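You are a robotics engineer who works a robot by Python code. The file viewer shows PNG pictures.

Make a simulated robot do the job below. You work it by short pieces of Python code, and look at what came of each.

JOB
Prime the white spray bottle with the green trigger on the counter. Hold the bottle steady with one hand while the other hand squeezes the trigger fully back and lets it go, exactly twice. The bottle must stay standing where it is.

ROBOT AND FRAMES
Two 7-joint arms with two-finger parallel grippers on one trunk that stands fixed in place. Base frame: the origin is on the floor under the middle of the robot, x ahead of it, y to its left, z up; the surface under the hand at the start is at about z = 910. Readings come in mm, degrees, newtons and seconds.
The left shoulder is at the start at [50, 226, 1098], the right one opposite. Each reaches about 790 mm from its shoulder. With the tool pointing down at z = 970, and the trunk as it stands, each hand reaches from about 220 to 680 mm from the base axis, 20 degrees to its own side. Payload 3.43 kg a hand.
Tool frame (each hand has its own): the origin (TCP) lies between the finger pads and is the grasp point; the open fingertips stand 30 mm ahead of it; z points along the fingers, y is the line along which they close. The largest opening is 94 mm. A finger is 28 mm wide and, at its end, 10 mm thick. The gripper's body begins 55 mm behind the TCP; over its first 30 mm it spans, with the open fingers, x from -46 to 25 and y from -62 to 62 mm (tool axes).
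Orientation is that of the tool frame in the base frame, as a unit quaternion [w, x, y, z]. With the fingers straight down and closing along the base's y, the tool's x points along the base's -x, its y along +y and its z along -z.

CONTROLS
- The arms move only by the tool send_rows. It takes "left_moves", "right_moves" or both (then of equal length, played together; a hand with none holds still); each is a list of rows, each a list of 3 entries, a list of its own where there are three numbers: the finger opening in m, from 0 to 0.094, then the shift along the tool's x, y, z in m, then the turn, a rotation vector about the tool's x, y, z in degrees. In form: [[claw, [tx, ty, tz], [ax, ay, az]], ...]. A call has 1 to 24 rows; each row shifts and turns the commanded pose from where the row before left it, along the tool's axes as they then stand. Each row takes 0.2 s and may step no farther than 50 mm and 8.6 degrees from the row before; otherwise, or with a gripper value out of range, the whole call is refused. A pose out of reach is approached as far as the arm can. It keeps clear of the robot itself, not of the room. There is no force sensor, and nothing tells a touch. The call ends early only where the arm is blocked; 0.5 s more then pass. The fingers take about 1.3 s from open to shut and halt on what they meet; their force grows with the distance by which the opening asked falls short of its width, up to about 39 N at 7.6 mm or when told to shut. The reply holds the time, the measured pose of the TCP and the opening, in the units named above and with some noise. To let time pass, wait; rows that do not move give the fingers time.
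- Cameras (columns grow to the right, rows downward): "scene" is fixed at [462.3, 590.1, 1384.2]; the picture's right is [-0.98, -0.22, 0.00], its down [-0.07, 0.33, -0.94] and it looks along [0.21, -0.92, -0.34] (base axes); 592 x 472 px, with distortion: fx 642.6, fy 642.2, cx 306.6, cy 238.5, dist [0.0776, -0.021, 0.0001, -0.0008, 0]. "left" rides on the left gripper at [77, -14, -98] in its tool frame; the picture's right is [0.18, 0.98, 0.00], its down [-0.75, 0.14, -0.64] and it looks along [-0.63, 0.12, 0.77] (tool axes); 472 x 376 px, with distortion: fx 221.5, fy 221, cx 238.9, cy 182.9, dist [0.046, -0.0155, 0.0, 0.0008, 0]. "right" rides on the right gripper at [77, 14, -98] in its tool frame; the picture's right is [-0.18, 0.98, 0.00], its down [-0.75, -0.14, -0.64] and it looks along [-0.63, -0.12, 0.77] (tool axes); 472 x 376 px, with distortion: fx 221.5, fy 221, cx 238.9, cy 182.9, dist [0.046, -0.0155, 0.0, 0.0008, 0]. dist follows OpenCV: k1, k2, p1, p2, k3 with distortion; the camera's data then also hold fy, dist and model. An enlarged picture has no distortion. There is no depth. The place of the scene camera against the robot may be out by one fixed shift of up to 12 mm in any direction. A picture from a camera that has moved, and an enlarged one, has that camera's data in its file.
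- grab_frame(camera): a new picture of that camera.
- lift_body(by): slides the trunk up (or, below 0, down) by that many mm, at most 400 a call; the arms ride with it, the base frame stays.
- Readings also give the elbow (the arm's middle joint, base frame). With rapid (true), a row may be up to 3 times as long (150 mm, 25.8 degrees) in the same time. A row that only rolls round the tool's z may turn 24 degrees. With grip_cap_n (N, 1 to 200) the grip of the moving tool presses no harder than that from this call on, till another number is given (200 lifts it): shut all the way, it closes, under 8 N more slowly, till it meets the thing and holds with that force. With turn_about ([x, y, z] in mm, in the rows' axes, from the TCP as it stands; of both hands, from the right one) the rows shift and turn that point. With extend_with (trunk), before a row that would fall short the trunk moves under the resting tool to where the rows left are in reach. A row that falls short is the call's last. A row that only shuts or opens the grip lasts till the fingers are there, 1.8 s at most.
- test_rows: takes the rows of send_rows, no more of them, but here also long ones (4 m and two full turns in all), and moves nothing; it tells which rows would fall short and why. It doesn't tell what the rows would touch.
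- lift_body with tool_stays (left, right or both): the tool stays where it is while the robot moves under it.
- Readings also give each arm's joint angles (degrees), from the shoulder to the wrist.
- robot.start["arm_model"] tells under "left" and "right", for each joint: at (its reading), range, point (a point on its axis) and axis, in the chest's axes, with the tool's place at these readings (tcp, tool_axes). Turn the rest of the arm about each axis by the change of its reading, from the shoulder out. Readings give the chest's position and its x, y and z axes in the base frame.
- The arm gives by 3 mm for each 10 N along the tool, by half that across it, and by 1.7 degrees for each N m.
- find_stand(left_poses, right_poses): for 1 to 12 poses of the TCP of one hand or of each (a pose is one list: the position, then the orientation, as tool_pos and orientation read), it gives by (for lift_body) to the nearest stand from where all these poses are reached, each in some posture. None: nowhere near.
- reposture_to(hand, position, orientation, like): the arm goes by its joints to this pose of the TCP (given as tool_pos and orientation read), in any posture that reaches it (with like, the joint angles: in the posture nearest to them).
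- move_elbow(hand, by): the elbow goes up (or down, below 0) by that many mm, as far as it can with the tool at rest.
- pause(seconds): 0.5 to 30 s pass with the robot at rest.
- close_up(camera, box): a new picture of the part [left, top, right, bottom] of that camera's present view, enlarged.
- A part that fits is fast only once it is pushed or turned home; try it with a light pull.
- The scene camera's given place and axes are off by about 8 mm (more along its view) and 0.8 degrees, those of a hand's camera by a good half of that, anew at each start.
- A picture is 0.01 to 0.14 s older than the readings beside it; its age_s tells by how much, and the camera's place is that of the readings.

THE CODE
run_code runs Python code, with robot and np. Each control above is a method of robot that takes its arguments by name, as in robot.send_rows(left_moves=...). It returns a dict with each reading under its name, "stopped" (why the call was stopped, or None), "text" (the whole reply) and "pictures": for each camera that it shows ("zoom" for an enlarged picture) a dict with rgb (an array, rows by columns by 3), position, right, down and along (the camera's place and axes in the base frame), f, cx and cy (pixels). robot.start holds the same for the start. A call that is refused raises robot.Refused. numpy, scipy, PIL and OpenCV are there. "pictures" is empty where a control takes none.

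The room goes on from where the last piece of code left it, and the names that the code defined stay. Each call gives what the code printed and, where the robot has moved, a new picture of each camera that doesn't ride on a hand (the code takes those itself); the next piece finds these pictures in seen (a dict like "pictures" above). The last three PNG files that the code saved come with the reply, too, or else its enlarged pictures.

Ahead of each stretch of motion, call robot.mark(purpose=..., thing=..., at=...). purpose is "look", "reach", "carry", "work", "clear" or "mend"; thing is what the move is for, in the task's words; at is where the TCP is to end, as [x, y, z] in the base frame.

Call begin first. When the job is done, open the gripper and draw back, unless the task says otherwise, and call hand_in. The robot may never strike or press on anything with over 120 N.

Request:
begin()

```text
The code runs in /workdir/runs/start0.
time: 0.0
left_tool_pos: [418.7, 154.9, 1151.2]
left_orientation: [0.001, 0.0, 1.0, 0.0]
left_gripper_width: 94.1
left_joint angles: [114.2, 34.9, -77.0, 91.4, -67.5, 115.2, -116.1]
left_elbow: [287.7, 384.1, 1205.0]
right_tool_pos: [485.0, -217.3, 1181.4]
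right_orientation: [0.0, 0.001, 1.0, 0.001]
right_gripper_width: 94.1
right_joint angles: [122.7, 32.9, -90.8, 68.9, -69.1, 115.2, -139.4]
right_elbow: [273.5, -374.7, 1242.8]
trunk travel left (down, up): [-125.0, 142.0]
chest position: [0.2, -1.1, 1098.1]
chest axes: [[1.0, 0.0, 0.0], [0.0, 1.0, 0.0], [0.0, 0.0, 1.0]]
at 0 s; pictures: scene
```

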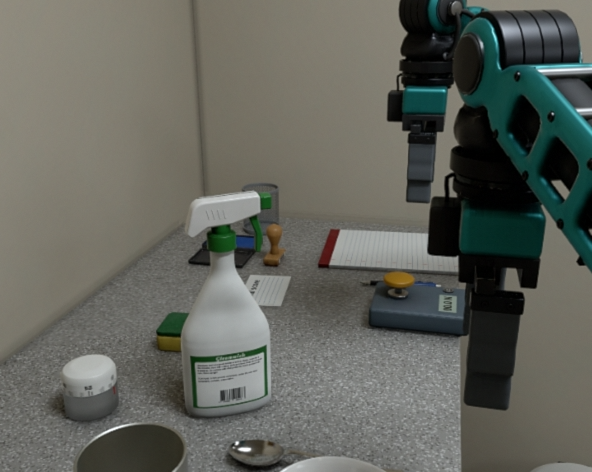

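```python
from PIL import Image
import cv2
print(robot.start.keys())
print(robot.start['arm_model'])
P={}
for c in ['scene','left','right']:
    r=robot.grab_frame(camera=c)
    p=r['pictures'][c]; P[c]=p
    print(c,{k:v for k,v in p.items() if k!='rgb'})
    if c!='scene':
        Image.fromarray(p['rgb']).resize((944,752),Image.LANCZOS).save(c+'0.png')
r=robot.close_up(camera='scene',box=[150,170,330,430])
z=r['pictures']['zoom']; print({k:v for k,v in z.items() if k!='rgb'}, z['rgb'].shape)
Image.fromarray(z['rgb']).save('z0.png')
```

```text
dict_keys(['stopped', 'text', 'time', 'left_tool_pos', 'left_orientation', 'left_gripper_width', 'left_joint angles', 'left_elbow', 'right_tool_pos', 'right_orientation', 'right_gripper_width', 'right_joint angles', 'right_elbow', 'trunk travel left (down, up)', 'chest position', 'chest axes', 'pictures', 'arm_model'])
{'left': {'at': [114.24, 34.89, -77.03, 91.36, -67.45, 115.16, -116.09], 'range': [[-66.0, 170.0], [-23.0, 147.0], [-147.0, 147.0], [2.0, 144.0], [-164.0, 164.0], [-115.0, 115.0], [-172.0, 172.0]], 'point': [[50.0, 161.2, 0.0], [50.0, 225.6, 0.0], [118.2, 277.8, 30.7], [285.5, 383.4, 111.0], [338.2, 318.0, 158.0], [417.8, 155.5, 243.0], [417.8, 155.5, 188.0]], 'axis': [[0.0, -1.0, 0.0], [-0.4106, 0.0, 0.9118], [-0.7479, -0.572, -0.3368], [0.5172, -0.1841, -0.8358], [-0.3982, 0.8127, -0.4254], [0.898, 0.44, 0.0], [-0.0001, 0.0002, 1.0]], 'slides': [False, False, False, False, False, False, False], 'tcp': [417.8, 155.5, 53.0], 'tool_axes': [[-1.0, -0.0003, -0.0001], [-0.0003, 1.0, -0.0002], [0.0001, -0.0002, -1.0]]}, 'right': {'at': [122.69, 32.89, -90.83, 68.94, -69.14, 115.16, -139.44], 'range': [[-66.0, 170.0], [-23.0, 147.0], [-147.0, 147.0], [2.0, 144.0], [-164.0, 164.0], [-115.0, 115.0], [-172.0, 172.0]], 'point':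 [[50.0, -161.2, 0.0], [50.0, -225.6, 0.0], [114.4, -275.1, 41.3], [274.0, -373.8, 143.4], [348.5, -334.6, 189.9], [486.0, -217.0, 274.9], [486.0, -217.0, 219.9]], 'axis': [[0.0, -1.0, 0.0], [0.5401, 0.0, -0.8416], [0.7067, -0.543, 0.4535], [-0.5334, 0.0121, 0.8458], [0.6877, 0.5884, 0.4253], [-0.6502, 0.7598, 0.0001], [0.0, 0.0001, -1.0]], 'slides': [False, False, False, False, False, False, False], 'tcp': [486.0, -216.9, 84.9], 'tool_axes': [[-1.0, 0.0001, 0.0], [0.0001, 1.0, 0.0001], [0.0, 0.0001, -1.0]]}}
scene {'position': array([ 462.3,  590.1, 1384.2]), 'right': array([-0.9754, -0.2206,  0.    ]), 'down': array([-0.0743,  0.3286, -0.9415]), 'along': array([ 0.2077, -0.9183, -0.3369]), 'f': 642.6, 'cx': 306.6, 'cy': 238.5, 'fy': 642.2, 'dist': array([ 0.0776, -0.021 ,  0.0001, -0.0008,  0.    ]), 'model': 'radial', 'age_s': 0.124}
left {'position': array([ 340.4,  141.7, 1249.3]), 'right': array([-1.839e-01,  9.830e-01,  6.000e-04]), 'down': array([0.7534, 0.1406, 0.6424]), 'along': array([ 0.6314,  0.1185, -0.7664]), 'f': 221.5, 'cx': 238.9, 'cy': 182.9, 'fy': 221.0, 'dist': array([ 0.046 , -0.0155,  0.    ,  0.0008,  0.    ]), 'model': 'radial', 'age_s': 0.111}
right {'position': array([ 409.3, -202.3, 1280.2]), 'right': array([ 1.832e-01,  9.831e-01, -7.000e-04]), 'down': array([ 0.7541, -0.1401,  0.6417]), 'along': array([ 0.6307, -0.1181, -0.767 ]), 'f': 221.5, 'cx': 238.9, 'cy': 182.9, 'fy': 221.0, 'dist': array([ 0.046 , -0.0155,  0.    ,  0.0008,  0.    ]), 'model': 'radial', 'age_s': 0.116}
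{'position': array([ 462.3,  590.1, 1384.2]), 'right': array([-0.9754, -0.2206,  0.    ]), 'down': array([-0.0743,  0.3286, -0.9415]), 'along': array([ 0.2077, -0.9183, -0.3369]), 'f': 1182.5, 'cx': 417.6, 'cy': 125.9, 'age_s': 0.124} (476, 592, 3)
at 0 s; pictures: left0.png, right0.png, z0.png
```

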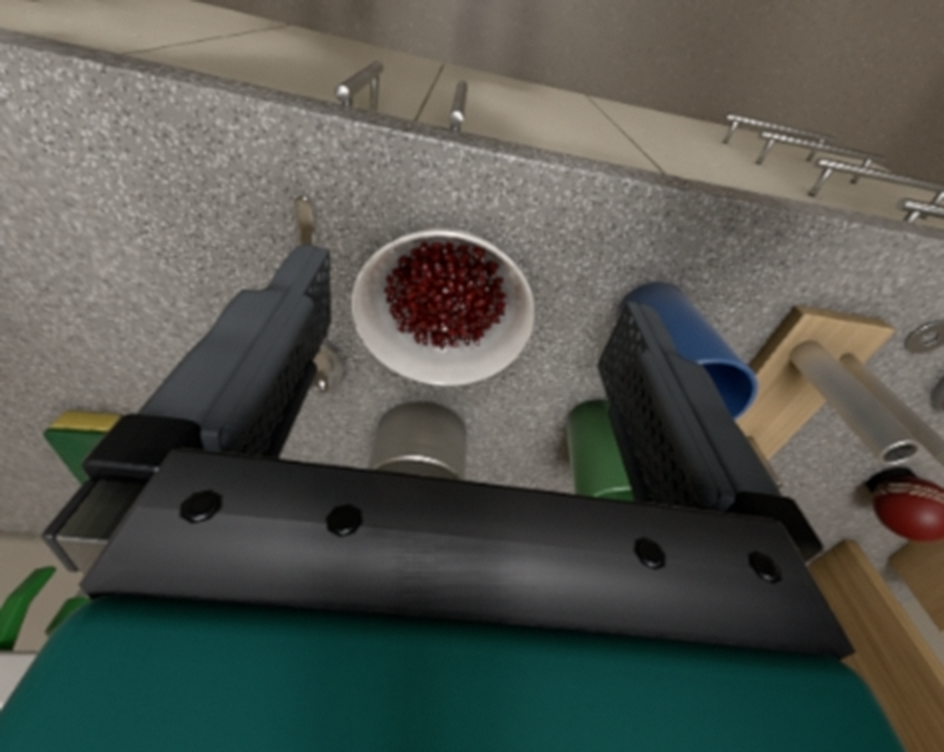

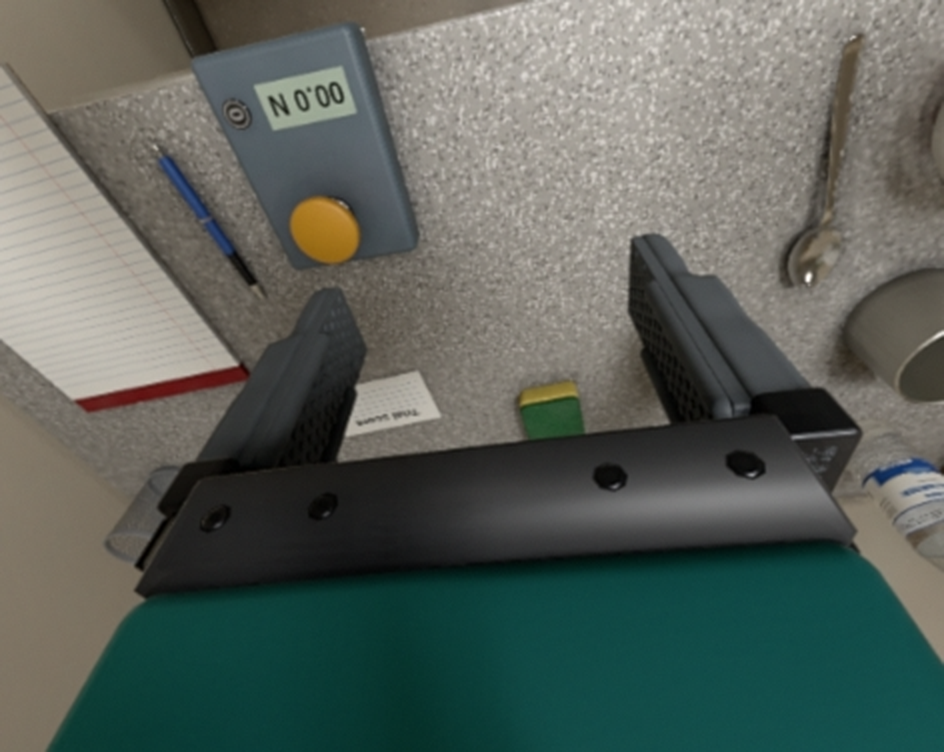

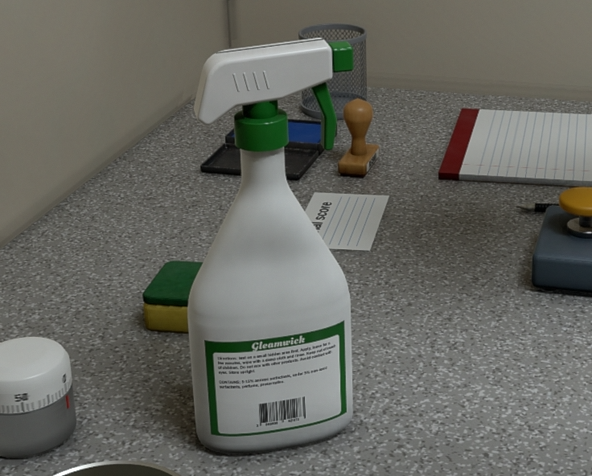

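```python
def ray(p,u,v):
    if 'dist' in p:
        K=np.array([[p['f'],0,p['cx']],[0,p.get('fy',p['f']),p['cy']],[0,0,1]])
        x,y=cv2.undistortPoints(np.array([[[u,v]]],float),K,np.array(p['dist'],float))[0,0]
    else:
        x,y=(u-p['cx'])/p['f'],(v-p['cy'])/p['f']
    d=x*np.array(p['right'])+y*np.array(p['down'])+np.array(p['along'])
    return np.array(p['position'],float),d/np.linalg.norm(d)
def onz(p,u,v,z):
    o,d=ray(p,u,v); return o+d*(z-o[2])/d[2]
def proj(p,X):
    X=np.atleast_2d(np.array(X,float))-np.array(p['position'])
    c=np.stack([X@p['right'],X@p['down'],X@p['along']],1)
    K=np.array([[p['f'],0,p['cx']],[0,p.get('fy',p['f']),p['cy']],[0,0,1]])
    return cv2.projectPoints(c,np.zeros(3),np.zeros(3),K,np.array(p.get('dist',np.zeros(5)),float))[0][:,0]
def tri(obs):
    A=np.zeros((3,3));b=np.zeros(3)
    for p,u,v in obs:
        o,d=ray(p,u,v);M=np.eye(3)-np.outer(d,d);A+=M;b+=M@o
    X=np.linalg.solve(A,b)
    return X,[float(np.linalg.norm(np.cross(X-ray(p,u,v)[0],ray(p,u,v)[1]))) for p,u,v in obs]
Z0=z
Z1=robot.close_up(camera='scene',box=[175,180,285,268])['pictures']['zoom']
Image.fromarray(Z1['rgb']).resize((Z1['rgb'].shape[1]*2,Z1['rgb'].shape[0]*2),Image.LANCZOS).save('z1.png')
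Z2=robot.close_up(camera='scene',box=[160,320,295,428])['pictures']['zoom']
Image.fromarray(Z2['rgb']).resize((Z2['rgb'].shape[1]*2,Z2['rgb'].shape[0]*2),Image.LANCZOS).save('z2.png')
Z3=robot.close_up(camera='left',box=[0,250,120,376])['pictures']['zoom']
Image.fromarray(Z3['rgb']).save('z3.png')
for q in (Z1,Z2,Z3): print({k:v for k,v in q.items() if k!='rgb'}, q['rgb'].shape)
for uv in [(197,440),(215,454),(280,451),(335,440),(352,420)]:
    print(uv,onz(Z0,*uv,910))
```

```text
{'position': array([ 462.3,  590.1, 1384.2]), 'right': array([-0.9754, -0.2206,  0.    ]), 'down': array([-0.0743,  0.3286, -0.9415]), 'along': array([ 0.2077, -0.9183, -0.3369]), 'f': 3472.9, 'cx': 708.7, 'cy': 316.4, 'age_s': 0.124} (476, 592, 3)
{'position': array([ 462.3,  590.1, 1384.2]), 'right': array([-0.9754, -0.2206,  0.    ]), 'down': array([-0.0743,  0.3286, -0.9415]), 'along': array([ 0.2077, -0.9183, -0.3369]), 'f': 2833.1, 'cx': 642.7, 'cy': -356.0, 'age_s': 0.124} (476, 592, 3)
{'position': array([ 340.4,  141.7, 1249.3]), 'right': array([-1.839e-01,  9.830e-01,  6.000e-04]), 'down': array([0.7534, 0.1406, 0.6424]), 'along': array([ 0.6314,  0.1185, -0.7664]), 'f': 679.5, 'cx': 732.3, 'cy': -200.3, 'age_s': 0.111} (376, 472, 3)
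(197, 440) [761.14980064 -47.99617338 910.        ]
(215, 454) [743.11191082 -35.68255795 910.        ]
(280, 451) [701.71047212 -48.50722838 910.        ]
(335, 440) [669.190542   -68.79401268 910.        ]
(352, 420) [664.35894273 -94.41564648 910.        ]
at 0 s; pictures: z1.png, z2.png, z3.png
```

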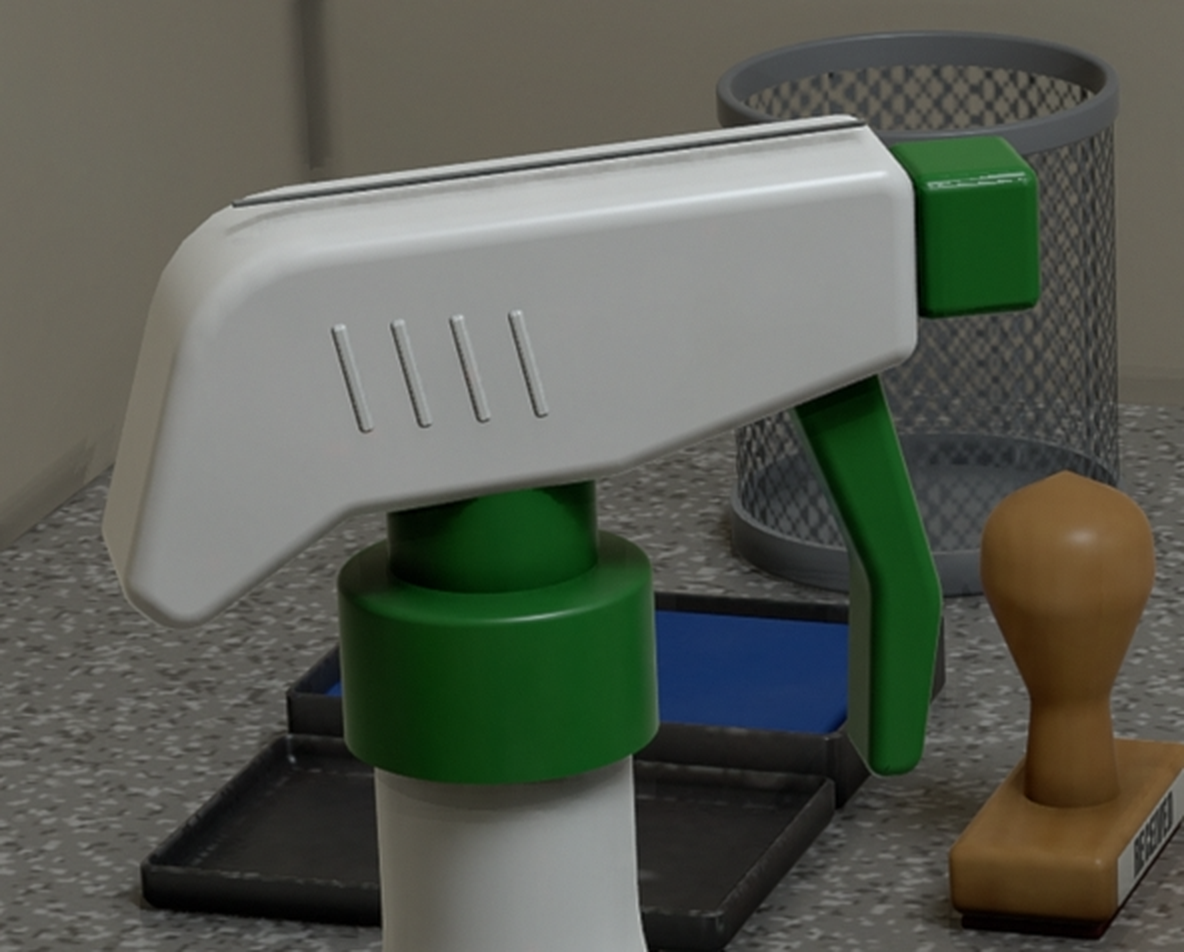

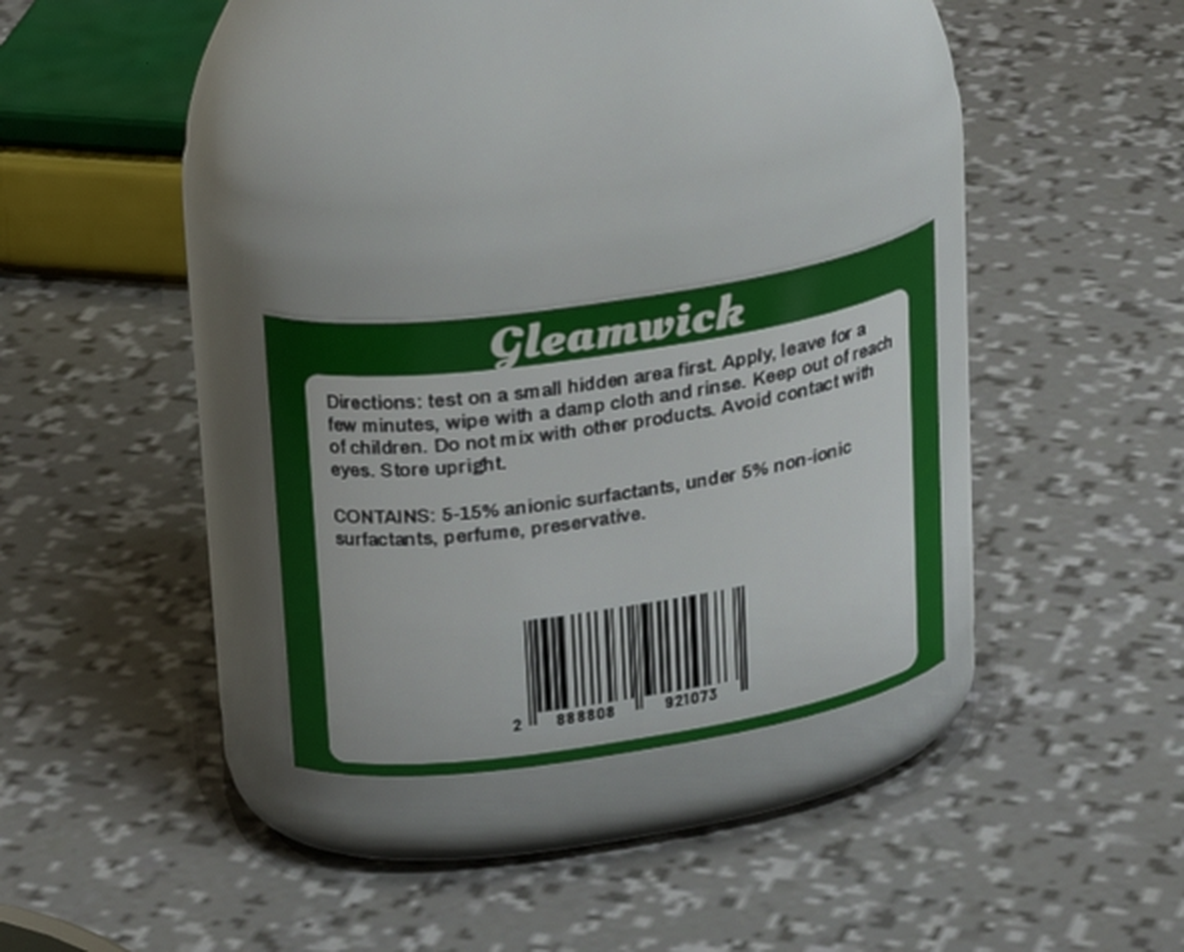

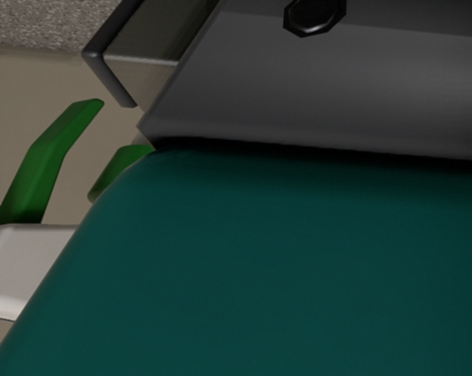

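```python
print('tip',tri([(Z1,445,384),(Z3,92,101)]))
# bottom edge
for uv in [(240,810),(280,840),(340,858),(420,862),(500,856),(600,843),(700,826),(800,803),(880,775),(940,740),(970,700)]:
    print(uv,onz(Z2,uv[0]/2,uv[1]/2,910).round(1))
# other things
for n,uv in dict(sponge=(160,350),timer=(90,420),cup=(135,470),gauge=(372,328),gauge2=(462,337),spoon=(258,455),edge=(461,400),edge2=(461,465),wall=(5,365),wall2=(180,225)).items():
    print(n,onz(P['scene'],*uv,910).round(0))
for n,uv in dict(sponge=(550,385),gauge=(415,248),gauge2=(362,25),spoon=(815,255),spoonend=(855,38),edge=(500,5),edge2=(60,110),cup=(850,330)).items():
    print('R',n,onz(P['right'],uv[0]/2,uv[1]/2,910).round(0))
for n,uv in dict(sponge=(85,415),bowl=(445,300),cup=(420,405),edge=(500,140),edge2=(20,38),spoon=(325,370),wall=(20,532)).items():
    print('L',n,onz(P['left'],uv[0]/2,uv[1]/2,910).round(0))
```

```text
tip (array([ 670.11649612,  -75.07484997, 1114.86617068]), [5.0944344920825575, 5.0944344920823434])
(240, 810) [757.9 -44.5 910. ]
(280, 840) [749.7 -39.1 910. ]
(340, 858) [739.8 -36.9 910. ]
(420, 862) [728.6 -38.5 910. ]
(500, 856) [718.1 -42.3 910. ]
(600, 843) [705.5 -48.3 910. ]
(700, 826) [693.1 -55.3 910. ]
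(800, 803) [680.9 -63.7 910. ]
(880, 775) [671.8 -72.7 910. ]
(940, 740) [665.8 -83.  910. ]
(970, 700) [664.3 -93.7 910. ]
sponge [ 857. -181.  910.]
timer [867.  -6. 910.]
cup [772.  65. 910.]
gauge [ 562. -317.  910.]
gauge2 [ 425. -319.  910.]
spoon [649.  14. 910.]
edge [ 426. -147.  910.]
edge2 [427. -21. 910.]
wall [1049.  -98.  910.]
wall2 [1061. -728.  910.]
R sponge [ 756. -184.  910.]
R gauge [ 569. -289.  910.]
R gauge2 [ 414. -281.  910.]
R spoon [642.  57. 910.]
R spoonend [482.  36. 910.]
R edge [ 420. -190.  910.]
R edge2 [ 422. -511.  910.]
R cup [736. 113. 910.]
L sponge [ 765. -207.  910.]
L bowl [550. 151. 910.]
L cup [686. 143. 910.]
L edge [416. 172. 910.]
L edge2 [ 416. -126.  910.]
L spoon [653.  45. 910.]
L wall [1035. -379.  910.]
at 0 s; pictures: none, as the robot has not moved
```

```python
def save(p,name,s=2):
    im=Image.fromarray(p['rgb']); im.resize((int(im.width*s),int(im.height*s)),Image.LANCZOS).save(name)
# heading from horizontal lines
for z_ in (1180,):
    a=onz(Z1,232/2,205/2,z_);b=onz(Z1,865/2,122/2,z_);print('top line',a,b,np.degrees(np.arctan2(*(b-a)[[1,0]])))
for (a_,b_,z_) in [((264,315),(934,219),990),((296,767),(945,659),922)]:
    a=onz(Z2,a_[0]/2,a_[1]/2,z_);b=onz(Z2,b_[0]/2,b_[1]/2,z_);print('label',a,b,np.degrees(np.arctan2(*(b-a)[[1,0]])))
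Z4=robot.close_up(camera='scene',box=[420,270,560,420])['pictures']['zoom']; save(Z4,'z4.png')
Z5=robot.close_up(camera='scene',box=[370,100,480,215])['pictures']['zoom']; save(Z5,'z5.png')
Z6=robot.close_up(camera='scene',box=[230,210,480,400])['pictures']['zoom']; save(Z6,'z6.png')
for nm,Z,t in (('L',Z4,np.array([418.3,154.7,1151.1])),('R',Z5,np.array([485.6,-217.6,1182.2]))):
    for dy in (57,47,-47):
        print(nm,dy,(2*proj(Z,[t+[14,dy,-30],t+[-14,dy,-30]])).round(0).tolist())
```

```text
top line [ 739.58881123  -69.46955919 1180.        ] [ 684.10510874 -115.52651448 1180.        ] -140.30397496662422
label [749.71742696 -45.97912305 990.        ] [667.56743189 -92.00000007 990.        ] -150.74221216525996
label [746.78634031 -39.76284989 922.        ] [665.54454164 -85.5858128  922.        ] -150.5756167776237
L 57 [[508.0, 1001.0], [787.0, 1037.0]]
L 47 [[506.0, 945.0], [779.0, 980.0]]
L -47 [[491.0, 515.0], [719.0, 540.0]]
R 57 [[502.0, 933.0], [698.0, 946.0]]
R 47 [[507.0, 913.0], [701.0, 926.0]]
R -47 [[545.0, 747.0], [720.0, 757.0]]
at 0 s; pictures: z4.png, z5.png, z6.png
```

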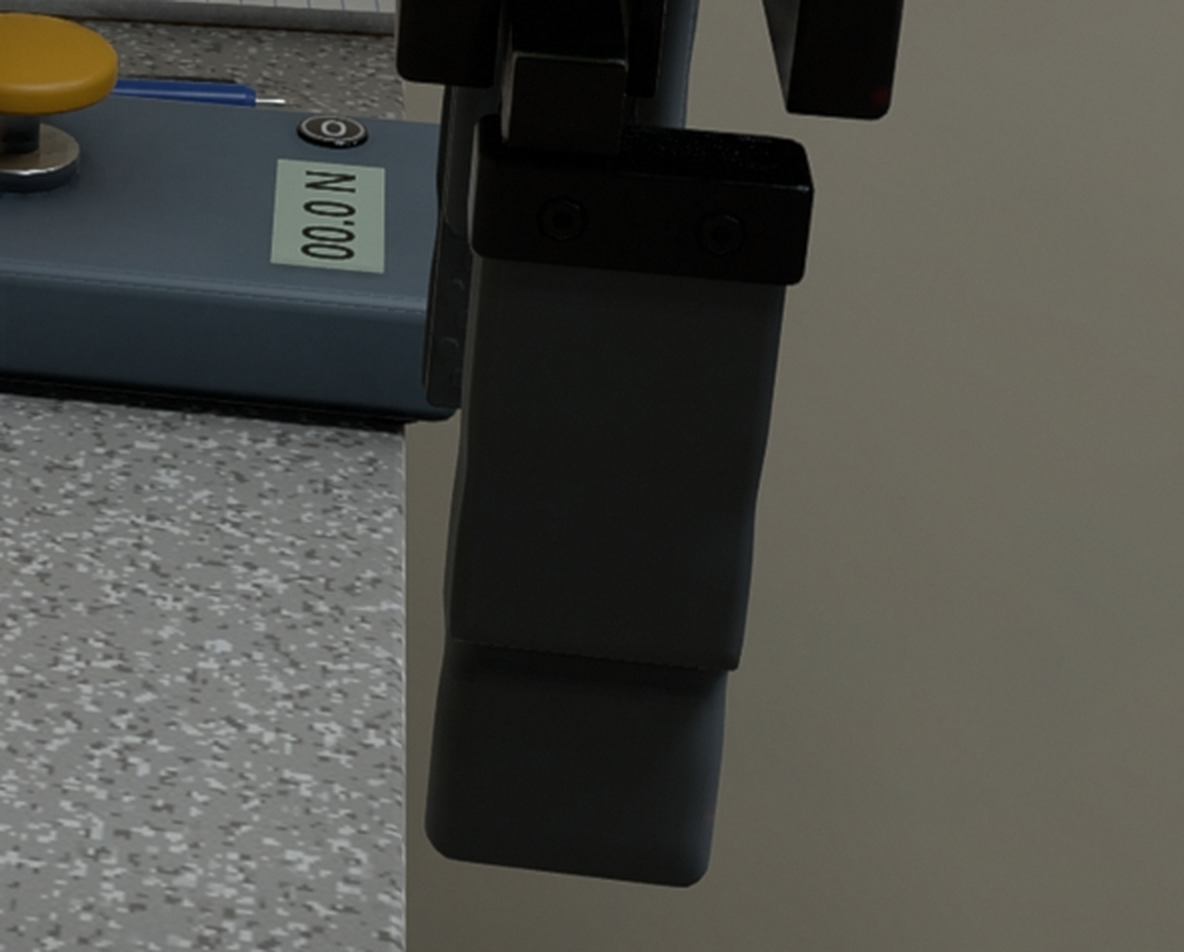

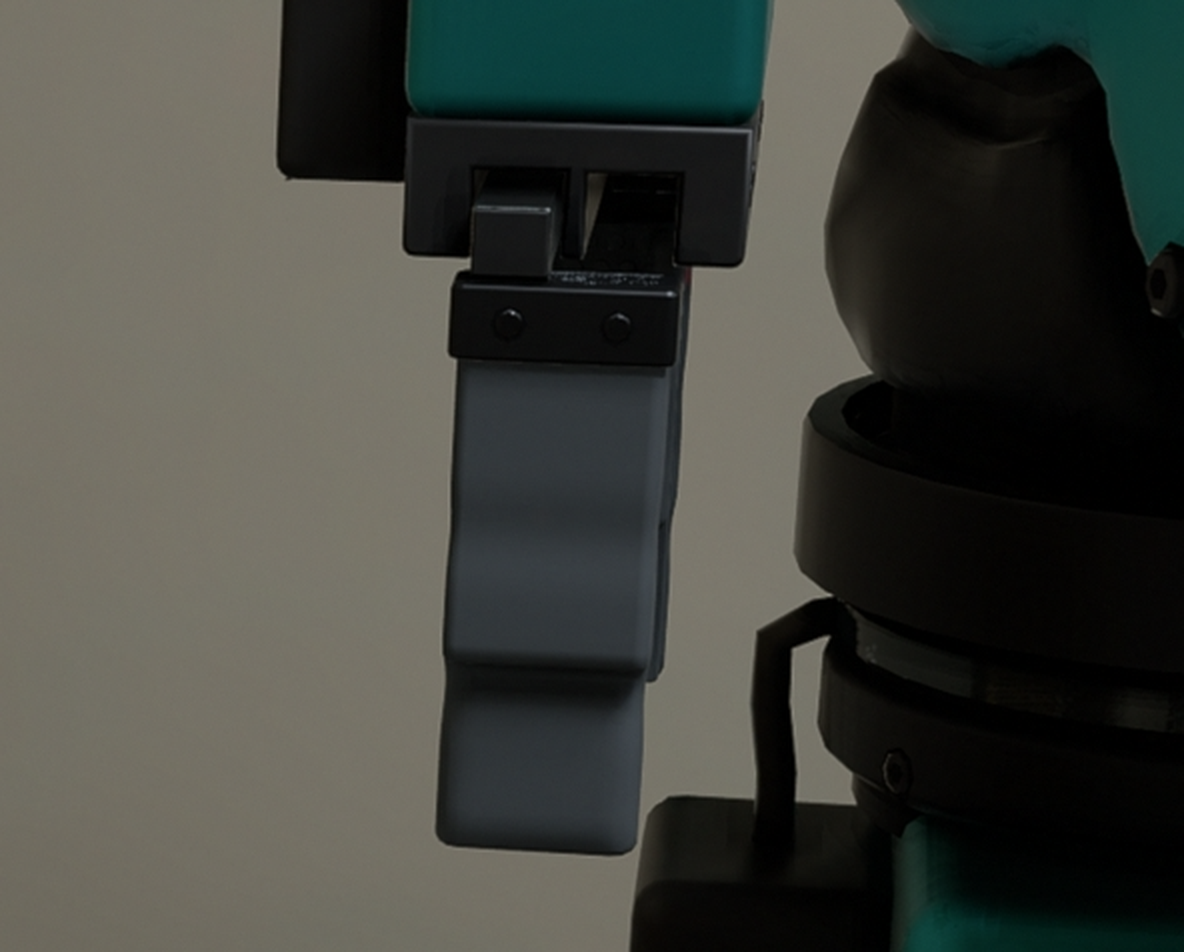

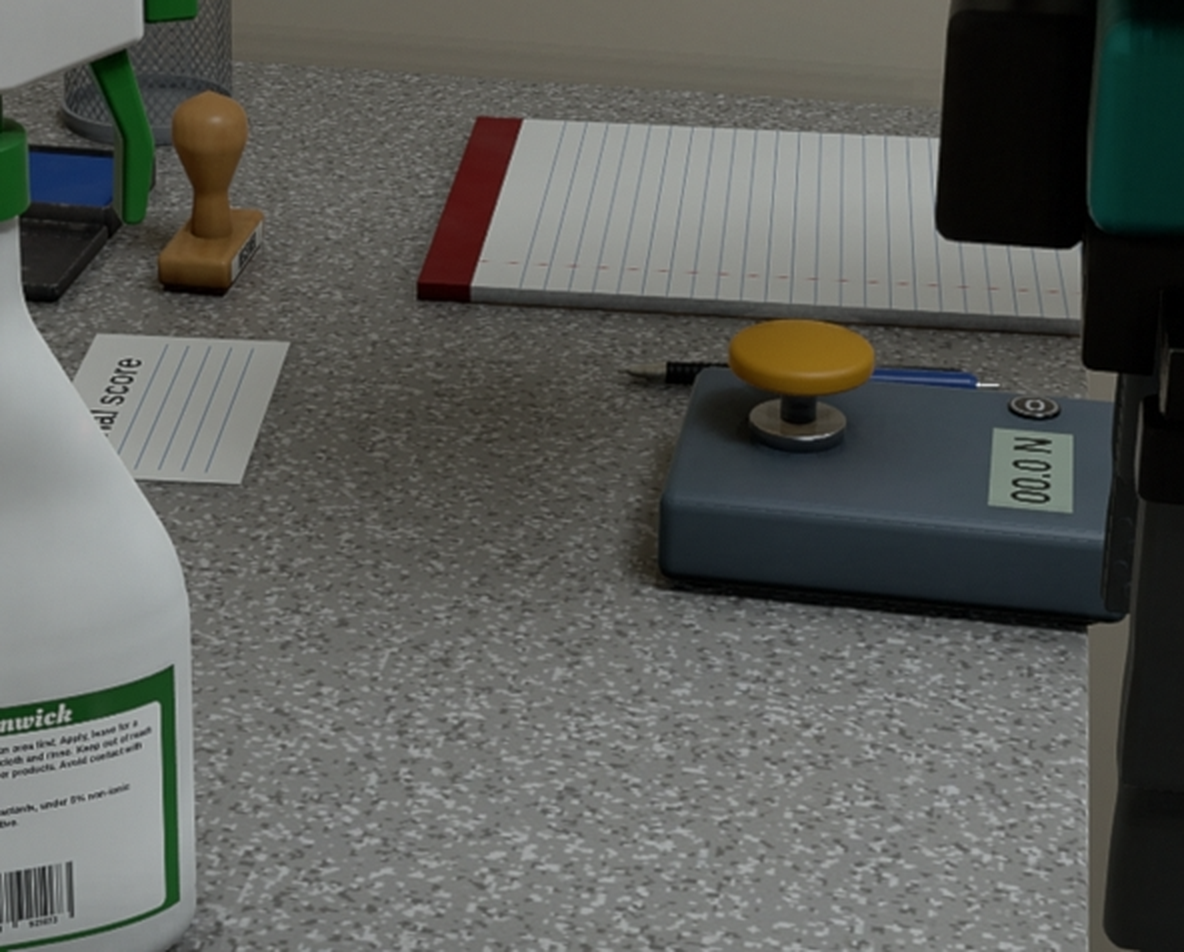

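```python
R1=robot.close_up(camera='right',box=[60,0,240,144])['pictures']['zoom']; save(R1,'r1.png',2.5)
R2=robot.close_up(camera='right',box=[160,140,310,230])['pictures']['zoom']; save(R2,'r2.png',2.5)
R3=robot.close_up(camera='right',box=[20,120,150,220])['pictures']['zoom']; save(R3,'r3.png',2.5)
```

```text
at 0 s; pictures: r1.png, r2.png, r3.png
```

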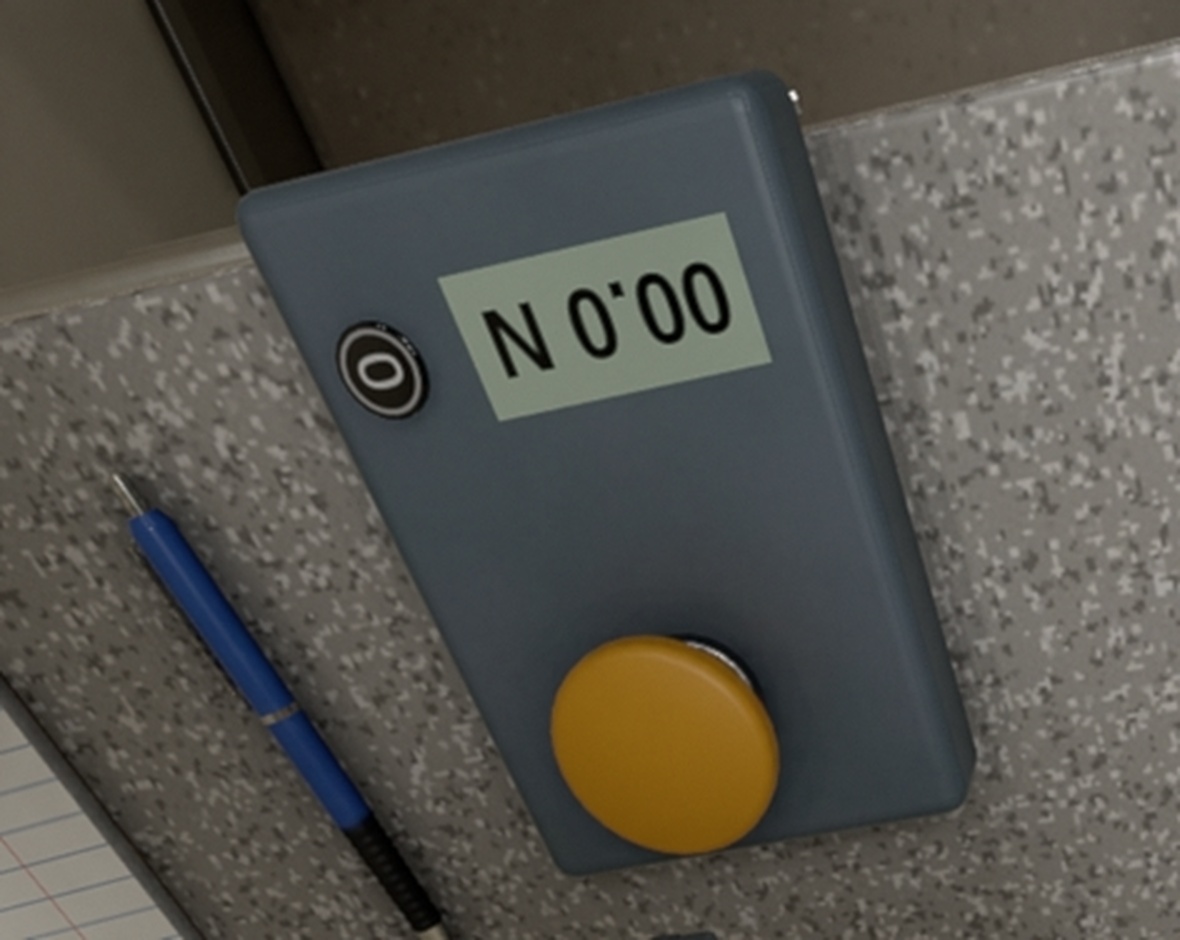

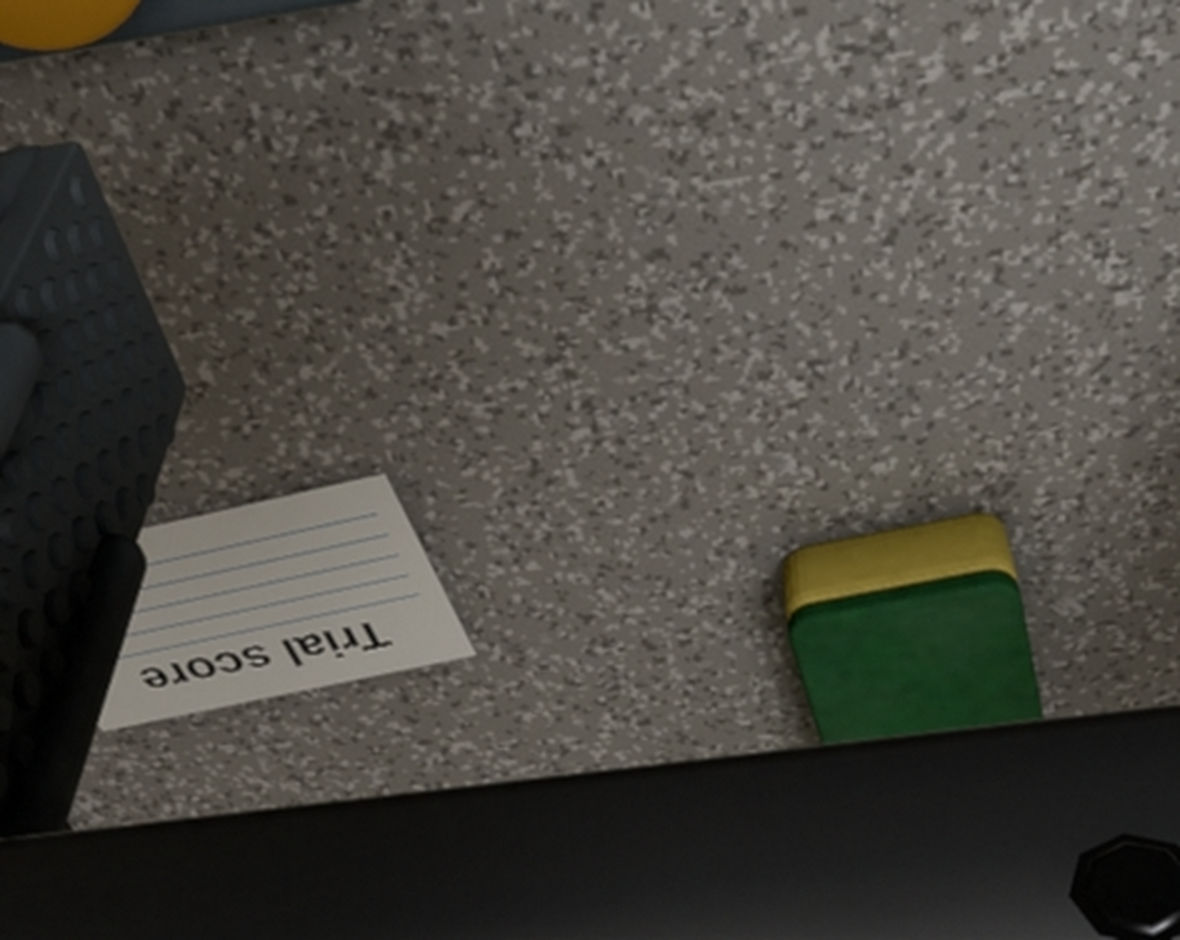

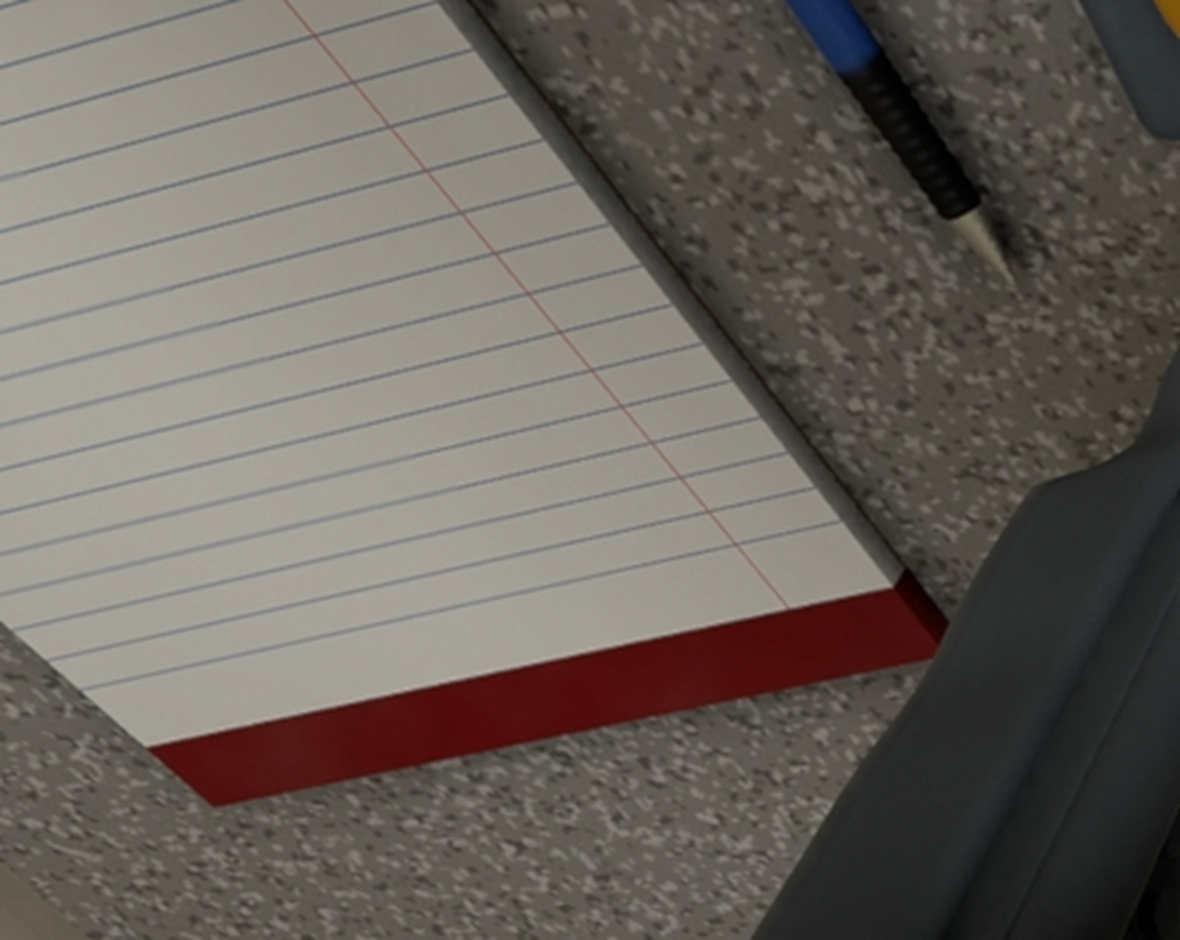

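```python
from scipy.spatial.transform import Rotation as Rot
from scipy.optimize import least_squares
def corr(p,c):
    # c: shift (cam axes) and rotvec deg (cam axes)
    M=np.stack([p['right'],p['down'],p['along']],1)
    U,_,Vt=np.linalg.svd(M);M=U@Vt
    M2=M@Rot.from_rotvec(np.radians(c[3:6])).as_matrix()
    q=dict(p);q['position']=np.array(p['position'])+M@c[:3];q['right'],q['down'],q['along']=M2.T
    return q
# (cam, pic, u, v)
def o(cam,p,u,v,s): return (cam,p,(u+0.5)/s-0.5,(v+0.5)/s-0.5)
feats={
'd1':[o('s',Z4,278,159,2),o('r',R1,499,421,2.5)],
'd2':[o('s',Z4,385,167,2),o('r',R1,438,278,2.5)],
'd3':[o('s',Z4,384,273,2),o('r',R1,724,211,2.5)],
'd4':[o('s',Z4,270,263,2),o('r',R1,772,362,2.5)],
'pen':[o('s',Z4,285,101,2),o('r',R1,117,476,2.5)],
'card':[o('s',Z6,240,484,2),o('r',R2,386,474,2.5)],
'card2':[o('s',Z6,97,334,2),o('r',R2,103,730,2.5)],
'pad1':[o('s',Z6,476,117,2),o('r',R3,215,806,2.5)],
'pad2':[o('s',Z6,523,119,2),o('r',R3,149,747,2.5)],
'pad3':[o('s',Z6,471,286,2),o('r',R3,894,587,2.5)],
'tip':[o('s',Z1,890,765,2),o('l',Z3,92,102,1)],
}
tl=np.array([418.0,154.6,1151.1]);tr=np.array([485.8,-217.6,1182.6])
known=[(o('s',Z4,566,872,2),tl+[0,55,-30]),(o('s',Z5,537,851,2),tr+[0,55,-30])]
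names=list(feats)
X0=np.array([tri([f[1:] for f in feats[n]])[0] for n in names])
def res(x):
    C={'s':x[:6],'r':x[6:12],'l':x[12:18]};X=x[18:].reshape(-1,3);r=[]
    for n,Xi in zip(names,X):
        for cam,p,u,v in feats[n]:
            q=corr(p,C[cam]);d=np.linalg.norm(Xi-q['position'])
            r+=list((proj(q,Xi)[0]-[u,v])/p['f']*d/(2 if n=='tip' else 0.5))
        if n.startswith('card'): r.append((Xi[2]-910.5)/3)
    r.append((X[5,2]-X[6,2])/0.3); r.append((X[7,2]-X[9,2])/0.5); r.append((X[0,2]-X[2,2])/0.3)
    for (cam,p,u,v),Xi in known:
        q=corr(p,C[cam]);d=np.linalg.norm(Xi-q['position'])
        r+=list((proj(q,Xi)[0]-[u,v])/p['f']*d/1.2)
    r+=list(x[:3]/9)+list(x[3:6]/0.6)+list(x[6:9]/3)+list(x[9:12]/0.35)+list(x[12:15]/3)+list(x[15:18]/0.35)
    return np.array(r)
s=least_squares(res,np.r_[np.zeros(18),X0.ravel()])
print(s.cost,s.x[:18].round(2).reshape(3,6))
for n,Xi in zip(names,s.x[18:].reshape(-1,3)): print(n,Xi.round(1))
CS=s.x[:6]
z1=corr(Z1,CS);z2=corr(Z2,CS)
for uv in [(240,810),(340,858),(500,856),(700,826),(880,775),(970,700)]:
    print(uv,onz(z2,uv[0]/2,uv[1]/2,911).round(1))
for (a_,b_,z_) in [((264,315),(934,219),990),((296,767),(945,659),922)]:
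    a=onz(z2,a_[0]/2,a_[1]/2,z_);b=onz(z2,b_[0]/2,b_[1]/2,z_);print('label',a,b,np.degrees(np.arctan2(*(b-a)[[1,0]])))
```

```text
4.04435100235381 [[ 5.090e+00  1.124e+01 -6.330e+00 -1.100e-01  1.800e-01  1.000e-02]
 [-2.090e+00 -1.470e+00 -3.680e+00 -1.000e-02 -1.000e-01 -2.200e-01]
 [ 4.900e-01 -1.010e+00  9.100e-01  1.000e-01  9.000e-02  5.000e-02]]
d1 [ 451.9 -354.6  946.9]
d2 [ 426.1 -354.1  947.5]
d3 [ 426.  -295.5  946.9]
d4 [ 452.  -295.5  946.6]
pen [ 450.9 -459.8  917. ]
card [ 705.4 -327.6  911.8]
card2 [ 793.4 -444.9  911.7]
pad1 [ 694.8 -716.5  917.2]
pad2 [ 673.  -716.5  917.8]
pad3 [ 658.8 -511.2  917.3]
tip [ 661.5  -67.8 1111.1]
(240, 810) [741.5 -21.6 911. ]
(340, 858) [723.9 -14.2 911. ]
(500, 856) [702.7 -19.4 911. ]
(700, 826) [678.1 -32.  911. ]
(880, 775) [657.3 -49.  911. ]
(970, 700) [649.9 -69.5 911. ]
label [733.0038521  -21.83433309 990.        ] [652.80009738 -66.51132086 990.        ] -150.88028683815813
label [731.12059652 -17.98699296 922.        ] [651.49843341 -62.63361178 922.        ] -150.71929728579383
at 0 s; pictures: none, as the robot has not moved
```

```python
hd=np.radians(-150.8)
n=np.array([np.cos(hd),np.sin(hd),0]); sv=np.array([-np.sin(hd),np.cos(hd),0]); up=np.array([0,0,1.])
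print(n,sv)
# axis from collar centre ray at y=-54
oo,d=ray(z1,497/2,650/2); A=oo+d*(-54-oo[1])/d[1]; print(A); A0=np.array([A[0],A[1],0])
def onpl(p,u,v,lat,A0=A0):
    oo,d=ray(p,u,v); t=(lat-(oo-A0)@sv)/(d@sv); X=oo+t*d-A0
    return np.array([X@n,X[2]]).round(1)
for nm,u,v,lat in [('collarL',339,580,0),('collarR',652,570,0),('collar top front',500,622,-16),('collar bot front',500,783,-16.5),('neckL',380,850,0),('neckR',636,850,0),
  ('tail bot',180,627,-12),('tail back',128,590,-12),('tail2',355,510,-12),('head under',620,470,-12),('head front bot',915,360,-11),('nozzle bot front',1038,305,-8),
  ('trig top front',878,377,-6),('trig top back',803,410,-6),('knee front',941,600,-6),('knee back',872,590,-6),('tip front',922,765,-6),('tip back',870,770,-6),('top back',232,205,0),('top front',865,122,0)]:
    print(nm,onpl(z1,u/2,v/2,lat))
z0=corr(Z0,CS)
for nm,u,v in [('neck',241,175),('neck',287,175),('c',220,230),('c',320,230),('sh',190,300),('sh',350,285),('b',196,420),('b',353,400)]:
    print(nm,onpl(z0,u,v,0))
AM=robot.start['arm_model']
def fk(h,q,chest=np.array([0.2,-1.1,1098.1])):
    m=AM[h];R=np.eye(3);t=np.zeros(3);pts=[]
    for a,p,ax,qi in zip(m['at'],m['point'],m['axis'],q):
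        p=np.array(p);ax=np.array(ax);ax=ax/np.linalg.norm(ax)
        pts.append(R@p+t+chest)
        Ri=Rot.from_rotvec(ax*np.radians(qi-a)).as_matrix()
        t=R@(p-Ri@p)+t;R=R@Ri
    return R@np.array(m['tcp'])+t+chest,R@np.array(m['tool_axes']).T,np.array(pts)
def quat(R):
    q=Rot.from_matrix(R).as_quat();return [float(q[3]),float(q[0]),float(q[1]),float(q[2])]
def qR(q): return Rot.from_quat([q[1],q[2],q[3],q[0]]).as_matrix()
def frame(dirh,pitch,camup):
    p=np.radians(pitch);zz=dirh*np.cos(p)-up*np.sin(p);xx=(up*np.cos(p)+dirh*np.sin(p))*(1 if camup else -1)
    return np.stack([xx,np.cross(zz,xx),zz],1)
def ik(h,pos,R,q0,w=0.02,chest=np.array([0.2,-1.1,1098.1])):
    rg=np.array(AM[h]['range']);q0=np.clip(q0,rg[:,0]+0.01,rg[:,1]-0.01)
    def f(q):
        p,Rq,_=fk(h,q,chest);return np.r_[p-pos,np.degrees(Rot.from_matrix(Rq@R.T).as_rotvec())*3,w*(q-q0)]
    s=least_squares(f,q0,bounds=(rg[:,0],rg[:,1]));return s.x,np.linalg.norm(s.fun[:6])
for h,pos,Rs in [('left',A0+15*n+[0,0,1115],[frame(sv,0,False),frame(sv,0,True)]),('right',A0+20*n+[0,0,990],[frame(-n,25,False),frame(-n,10,True)])]:
    for R in Rs:
        for dq in (0,150):
            q0=np.array(AM[h]['at']);q0[6]+=dq
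            q,e=ik(h,pos,R,q0);print(h,q.round(0),round(e,1),fk(h,q)[2][[3,5]].round(0).tolist())
```

```text
[-0.87292208 -0.48785966  0.        ] [ 0.48785966 -0.87292208  0.        ]
[ 700.1393111   -54.         1125.23921865]
collarL [ -16.2 1134.7]
collarR [  16.9 1132.5]
collar top front [  -2.  1134.1]
collar bot front [  -2.8 1116.6]
neckL [ -13.4 1104. ]
neckR [  13.9 1100.9]
tail bot [ -34.2 1135.4]
tail back [ -39.2 1140. ]
tail2 [ -15.7 1146.3]
head under [  11.8 1148. ]
head front bot [  43.5 1156.8]
nozzle bot front [  57.5 1160.7]
trig top front [  40.5 1153.7]
trig top back [  32.4 1150.8]
knee front [  46.7 1128.2]
knee back [  39.3 1130.1]
tip front [  44.2 1109.6]
tip back [  38.5 1109.7]
top back [ -25.  1176.2]
top front [  41.2 1179.8]
neck [ -13.8 1095.9]
neck [  15.2 1092.5]
c [ -28.9 1060.1]
c [  35.4 1051.6]
sh [ -50.7 1013.7]
sh [  54.6 1008.9]
b [-52.4 924.2]
b [ 55.1 919.9]
left [ 104.    9. -120.   51. -130.  -28. -114.] 0.1 [[346.0, 256.0, 1162.0], [594.0, 104.0, 1115.0]]
left [ 85.  12. -75.  51. -30.  24. 109.] 0.0 [[351.0, 267.0, 1079.0], [594.0, 105.0, 1115.0]]
left [ 82.  11. -67.  51. -43.  27. -64.] 0.0 [[350.0, 262.0, 1064.0], [594.0, 105.0, 1115.0]]
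left [ 74.   6. -46.  51. -72.  35. -54.] 0.0 [[346.0, 239.0, 1030.0], [594.0, 105.0, 1115.0]]
right [  84.   29.  -85.   78. -131.   32. -140.] 0.0 [[324.0, -356.0, 1070.0], [532.0, -148.0, 1070.0]]
right [ 112.   19. -134.   78. -157.   12.  -75.] 0.0 [[325.0, -314.0, 1197.0], [532.0, -148.0, 1070.0]]
right [ 85.  31. -96.  81.   1. -21. -90.] 0.0 [[320.0, -366.0, 1071.0], [519.0, -155.0, 1023.0]]
right [  58.   24.  -53.   81. -152.   28.   29.] 0.0 [[297.0, -337.0, 959.0], [519.0, -155.0, 1023.0]]
at 0 s; pictures: none, as the robot has not moved
```

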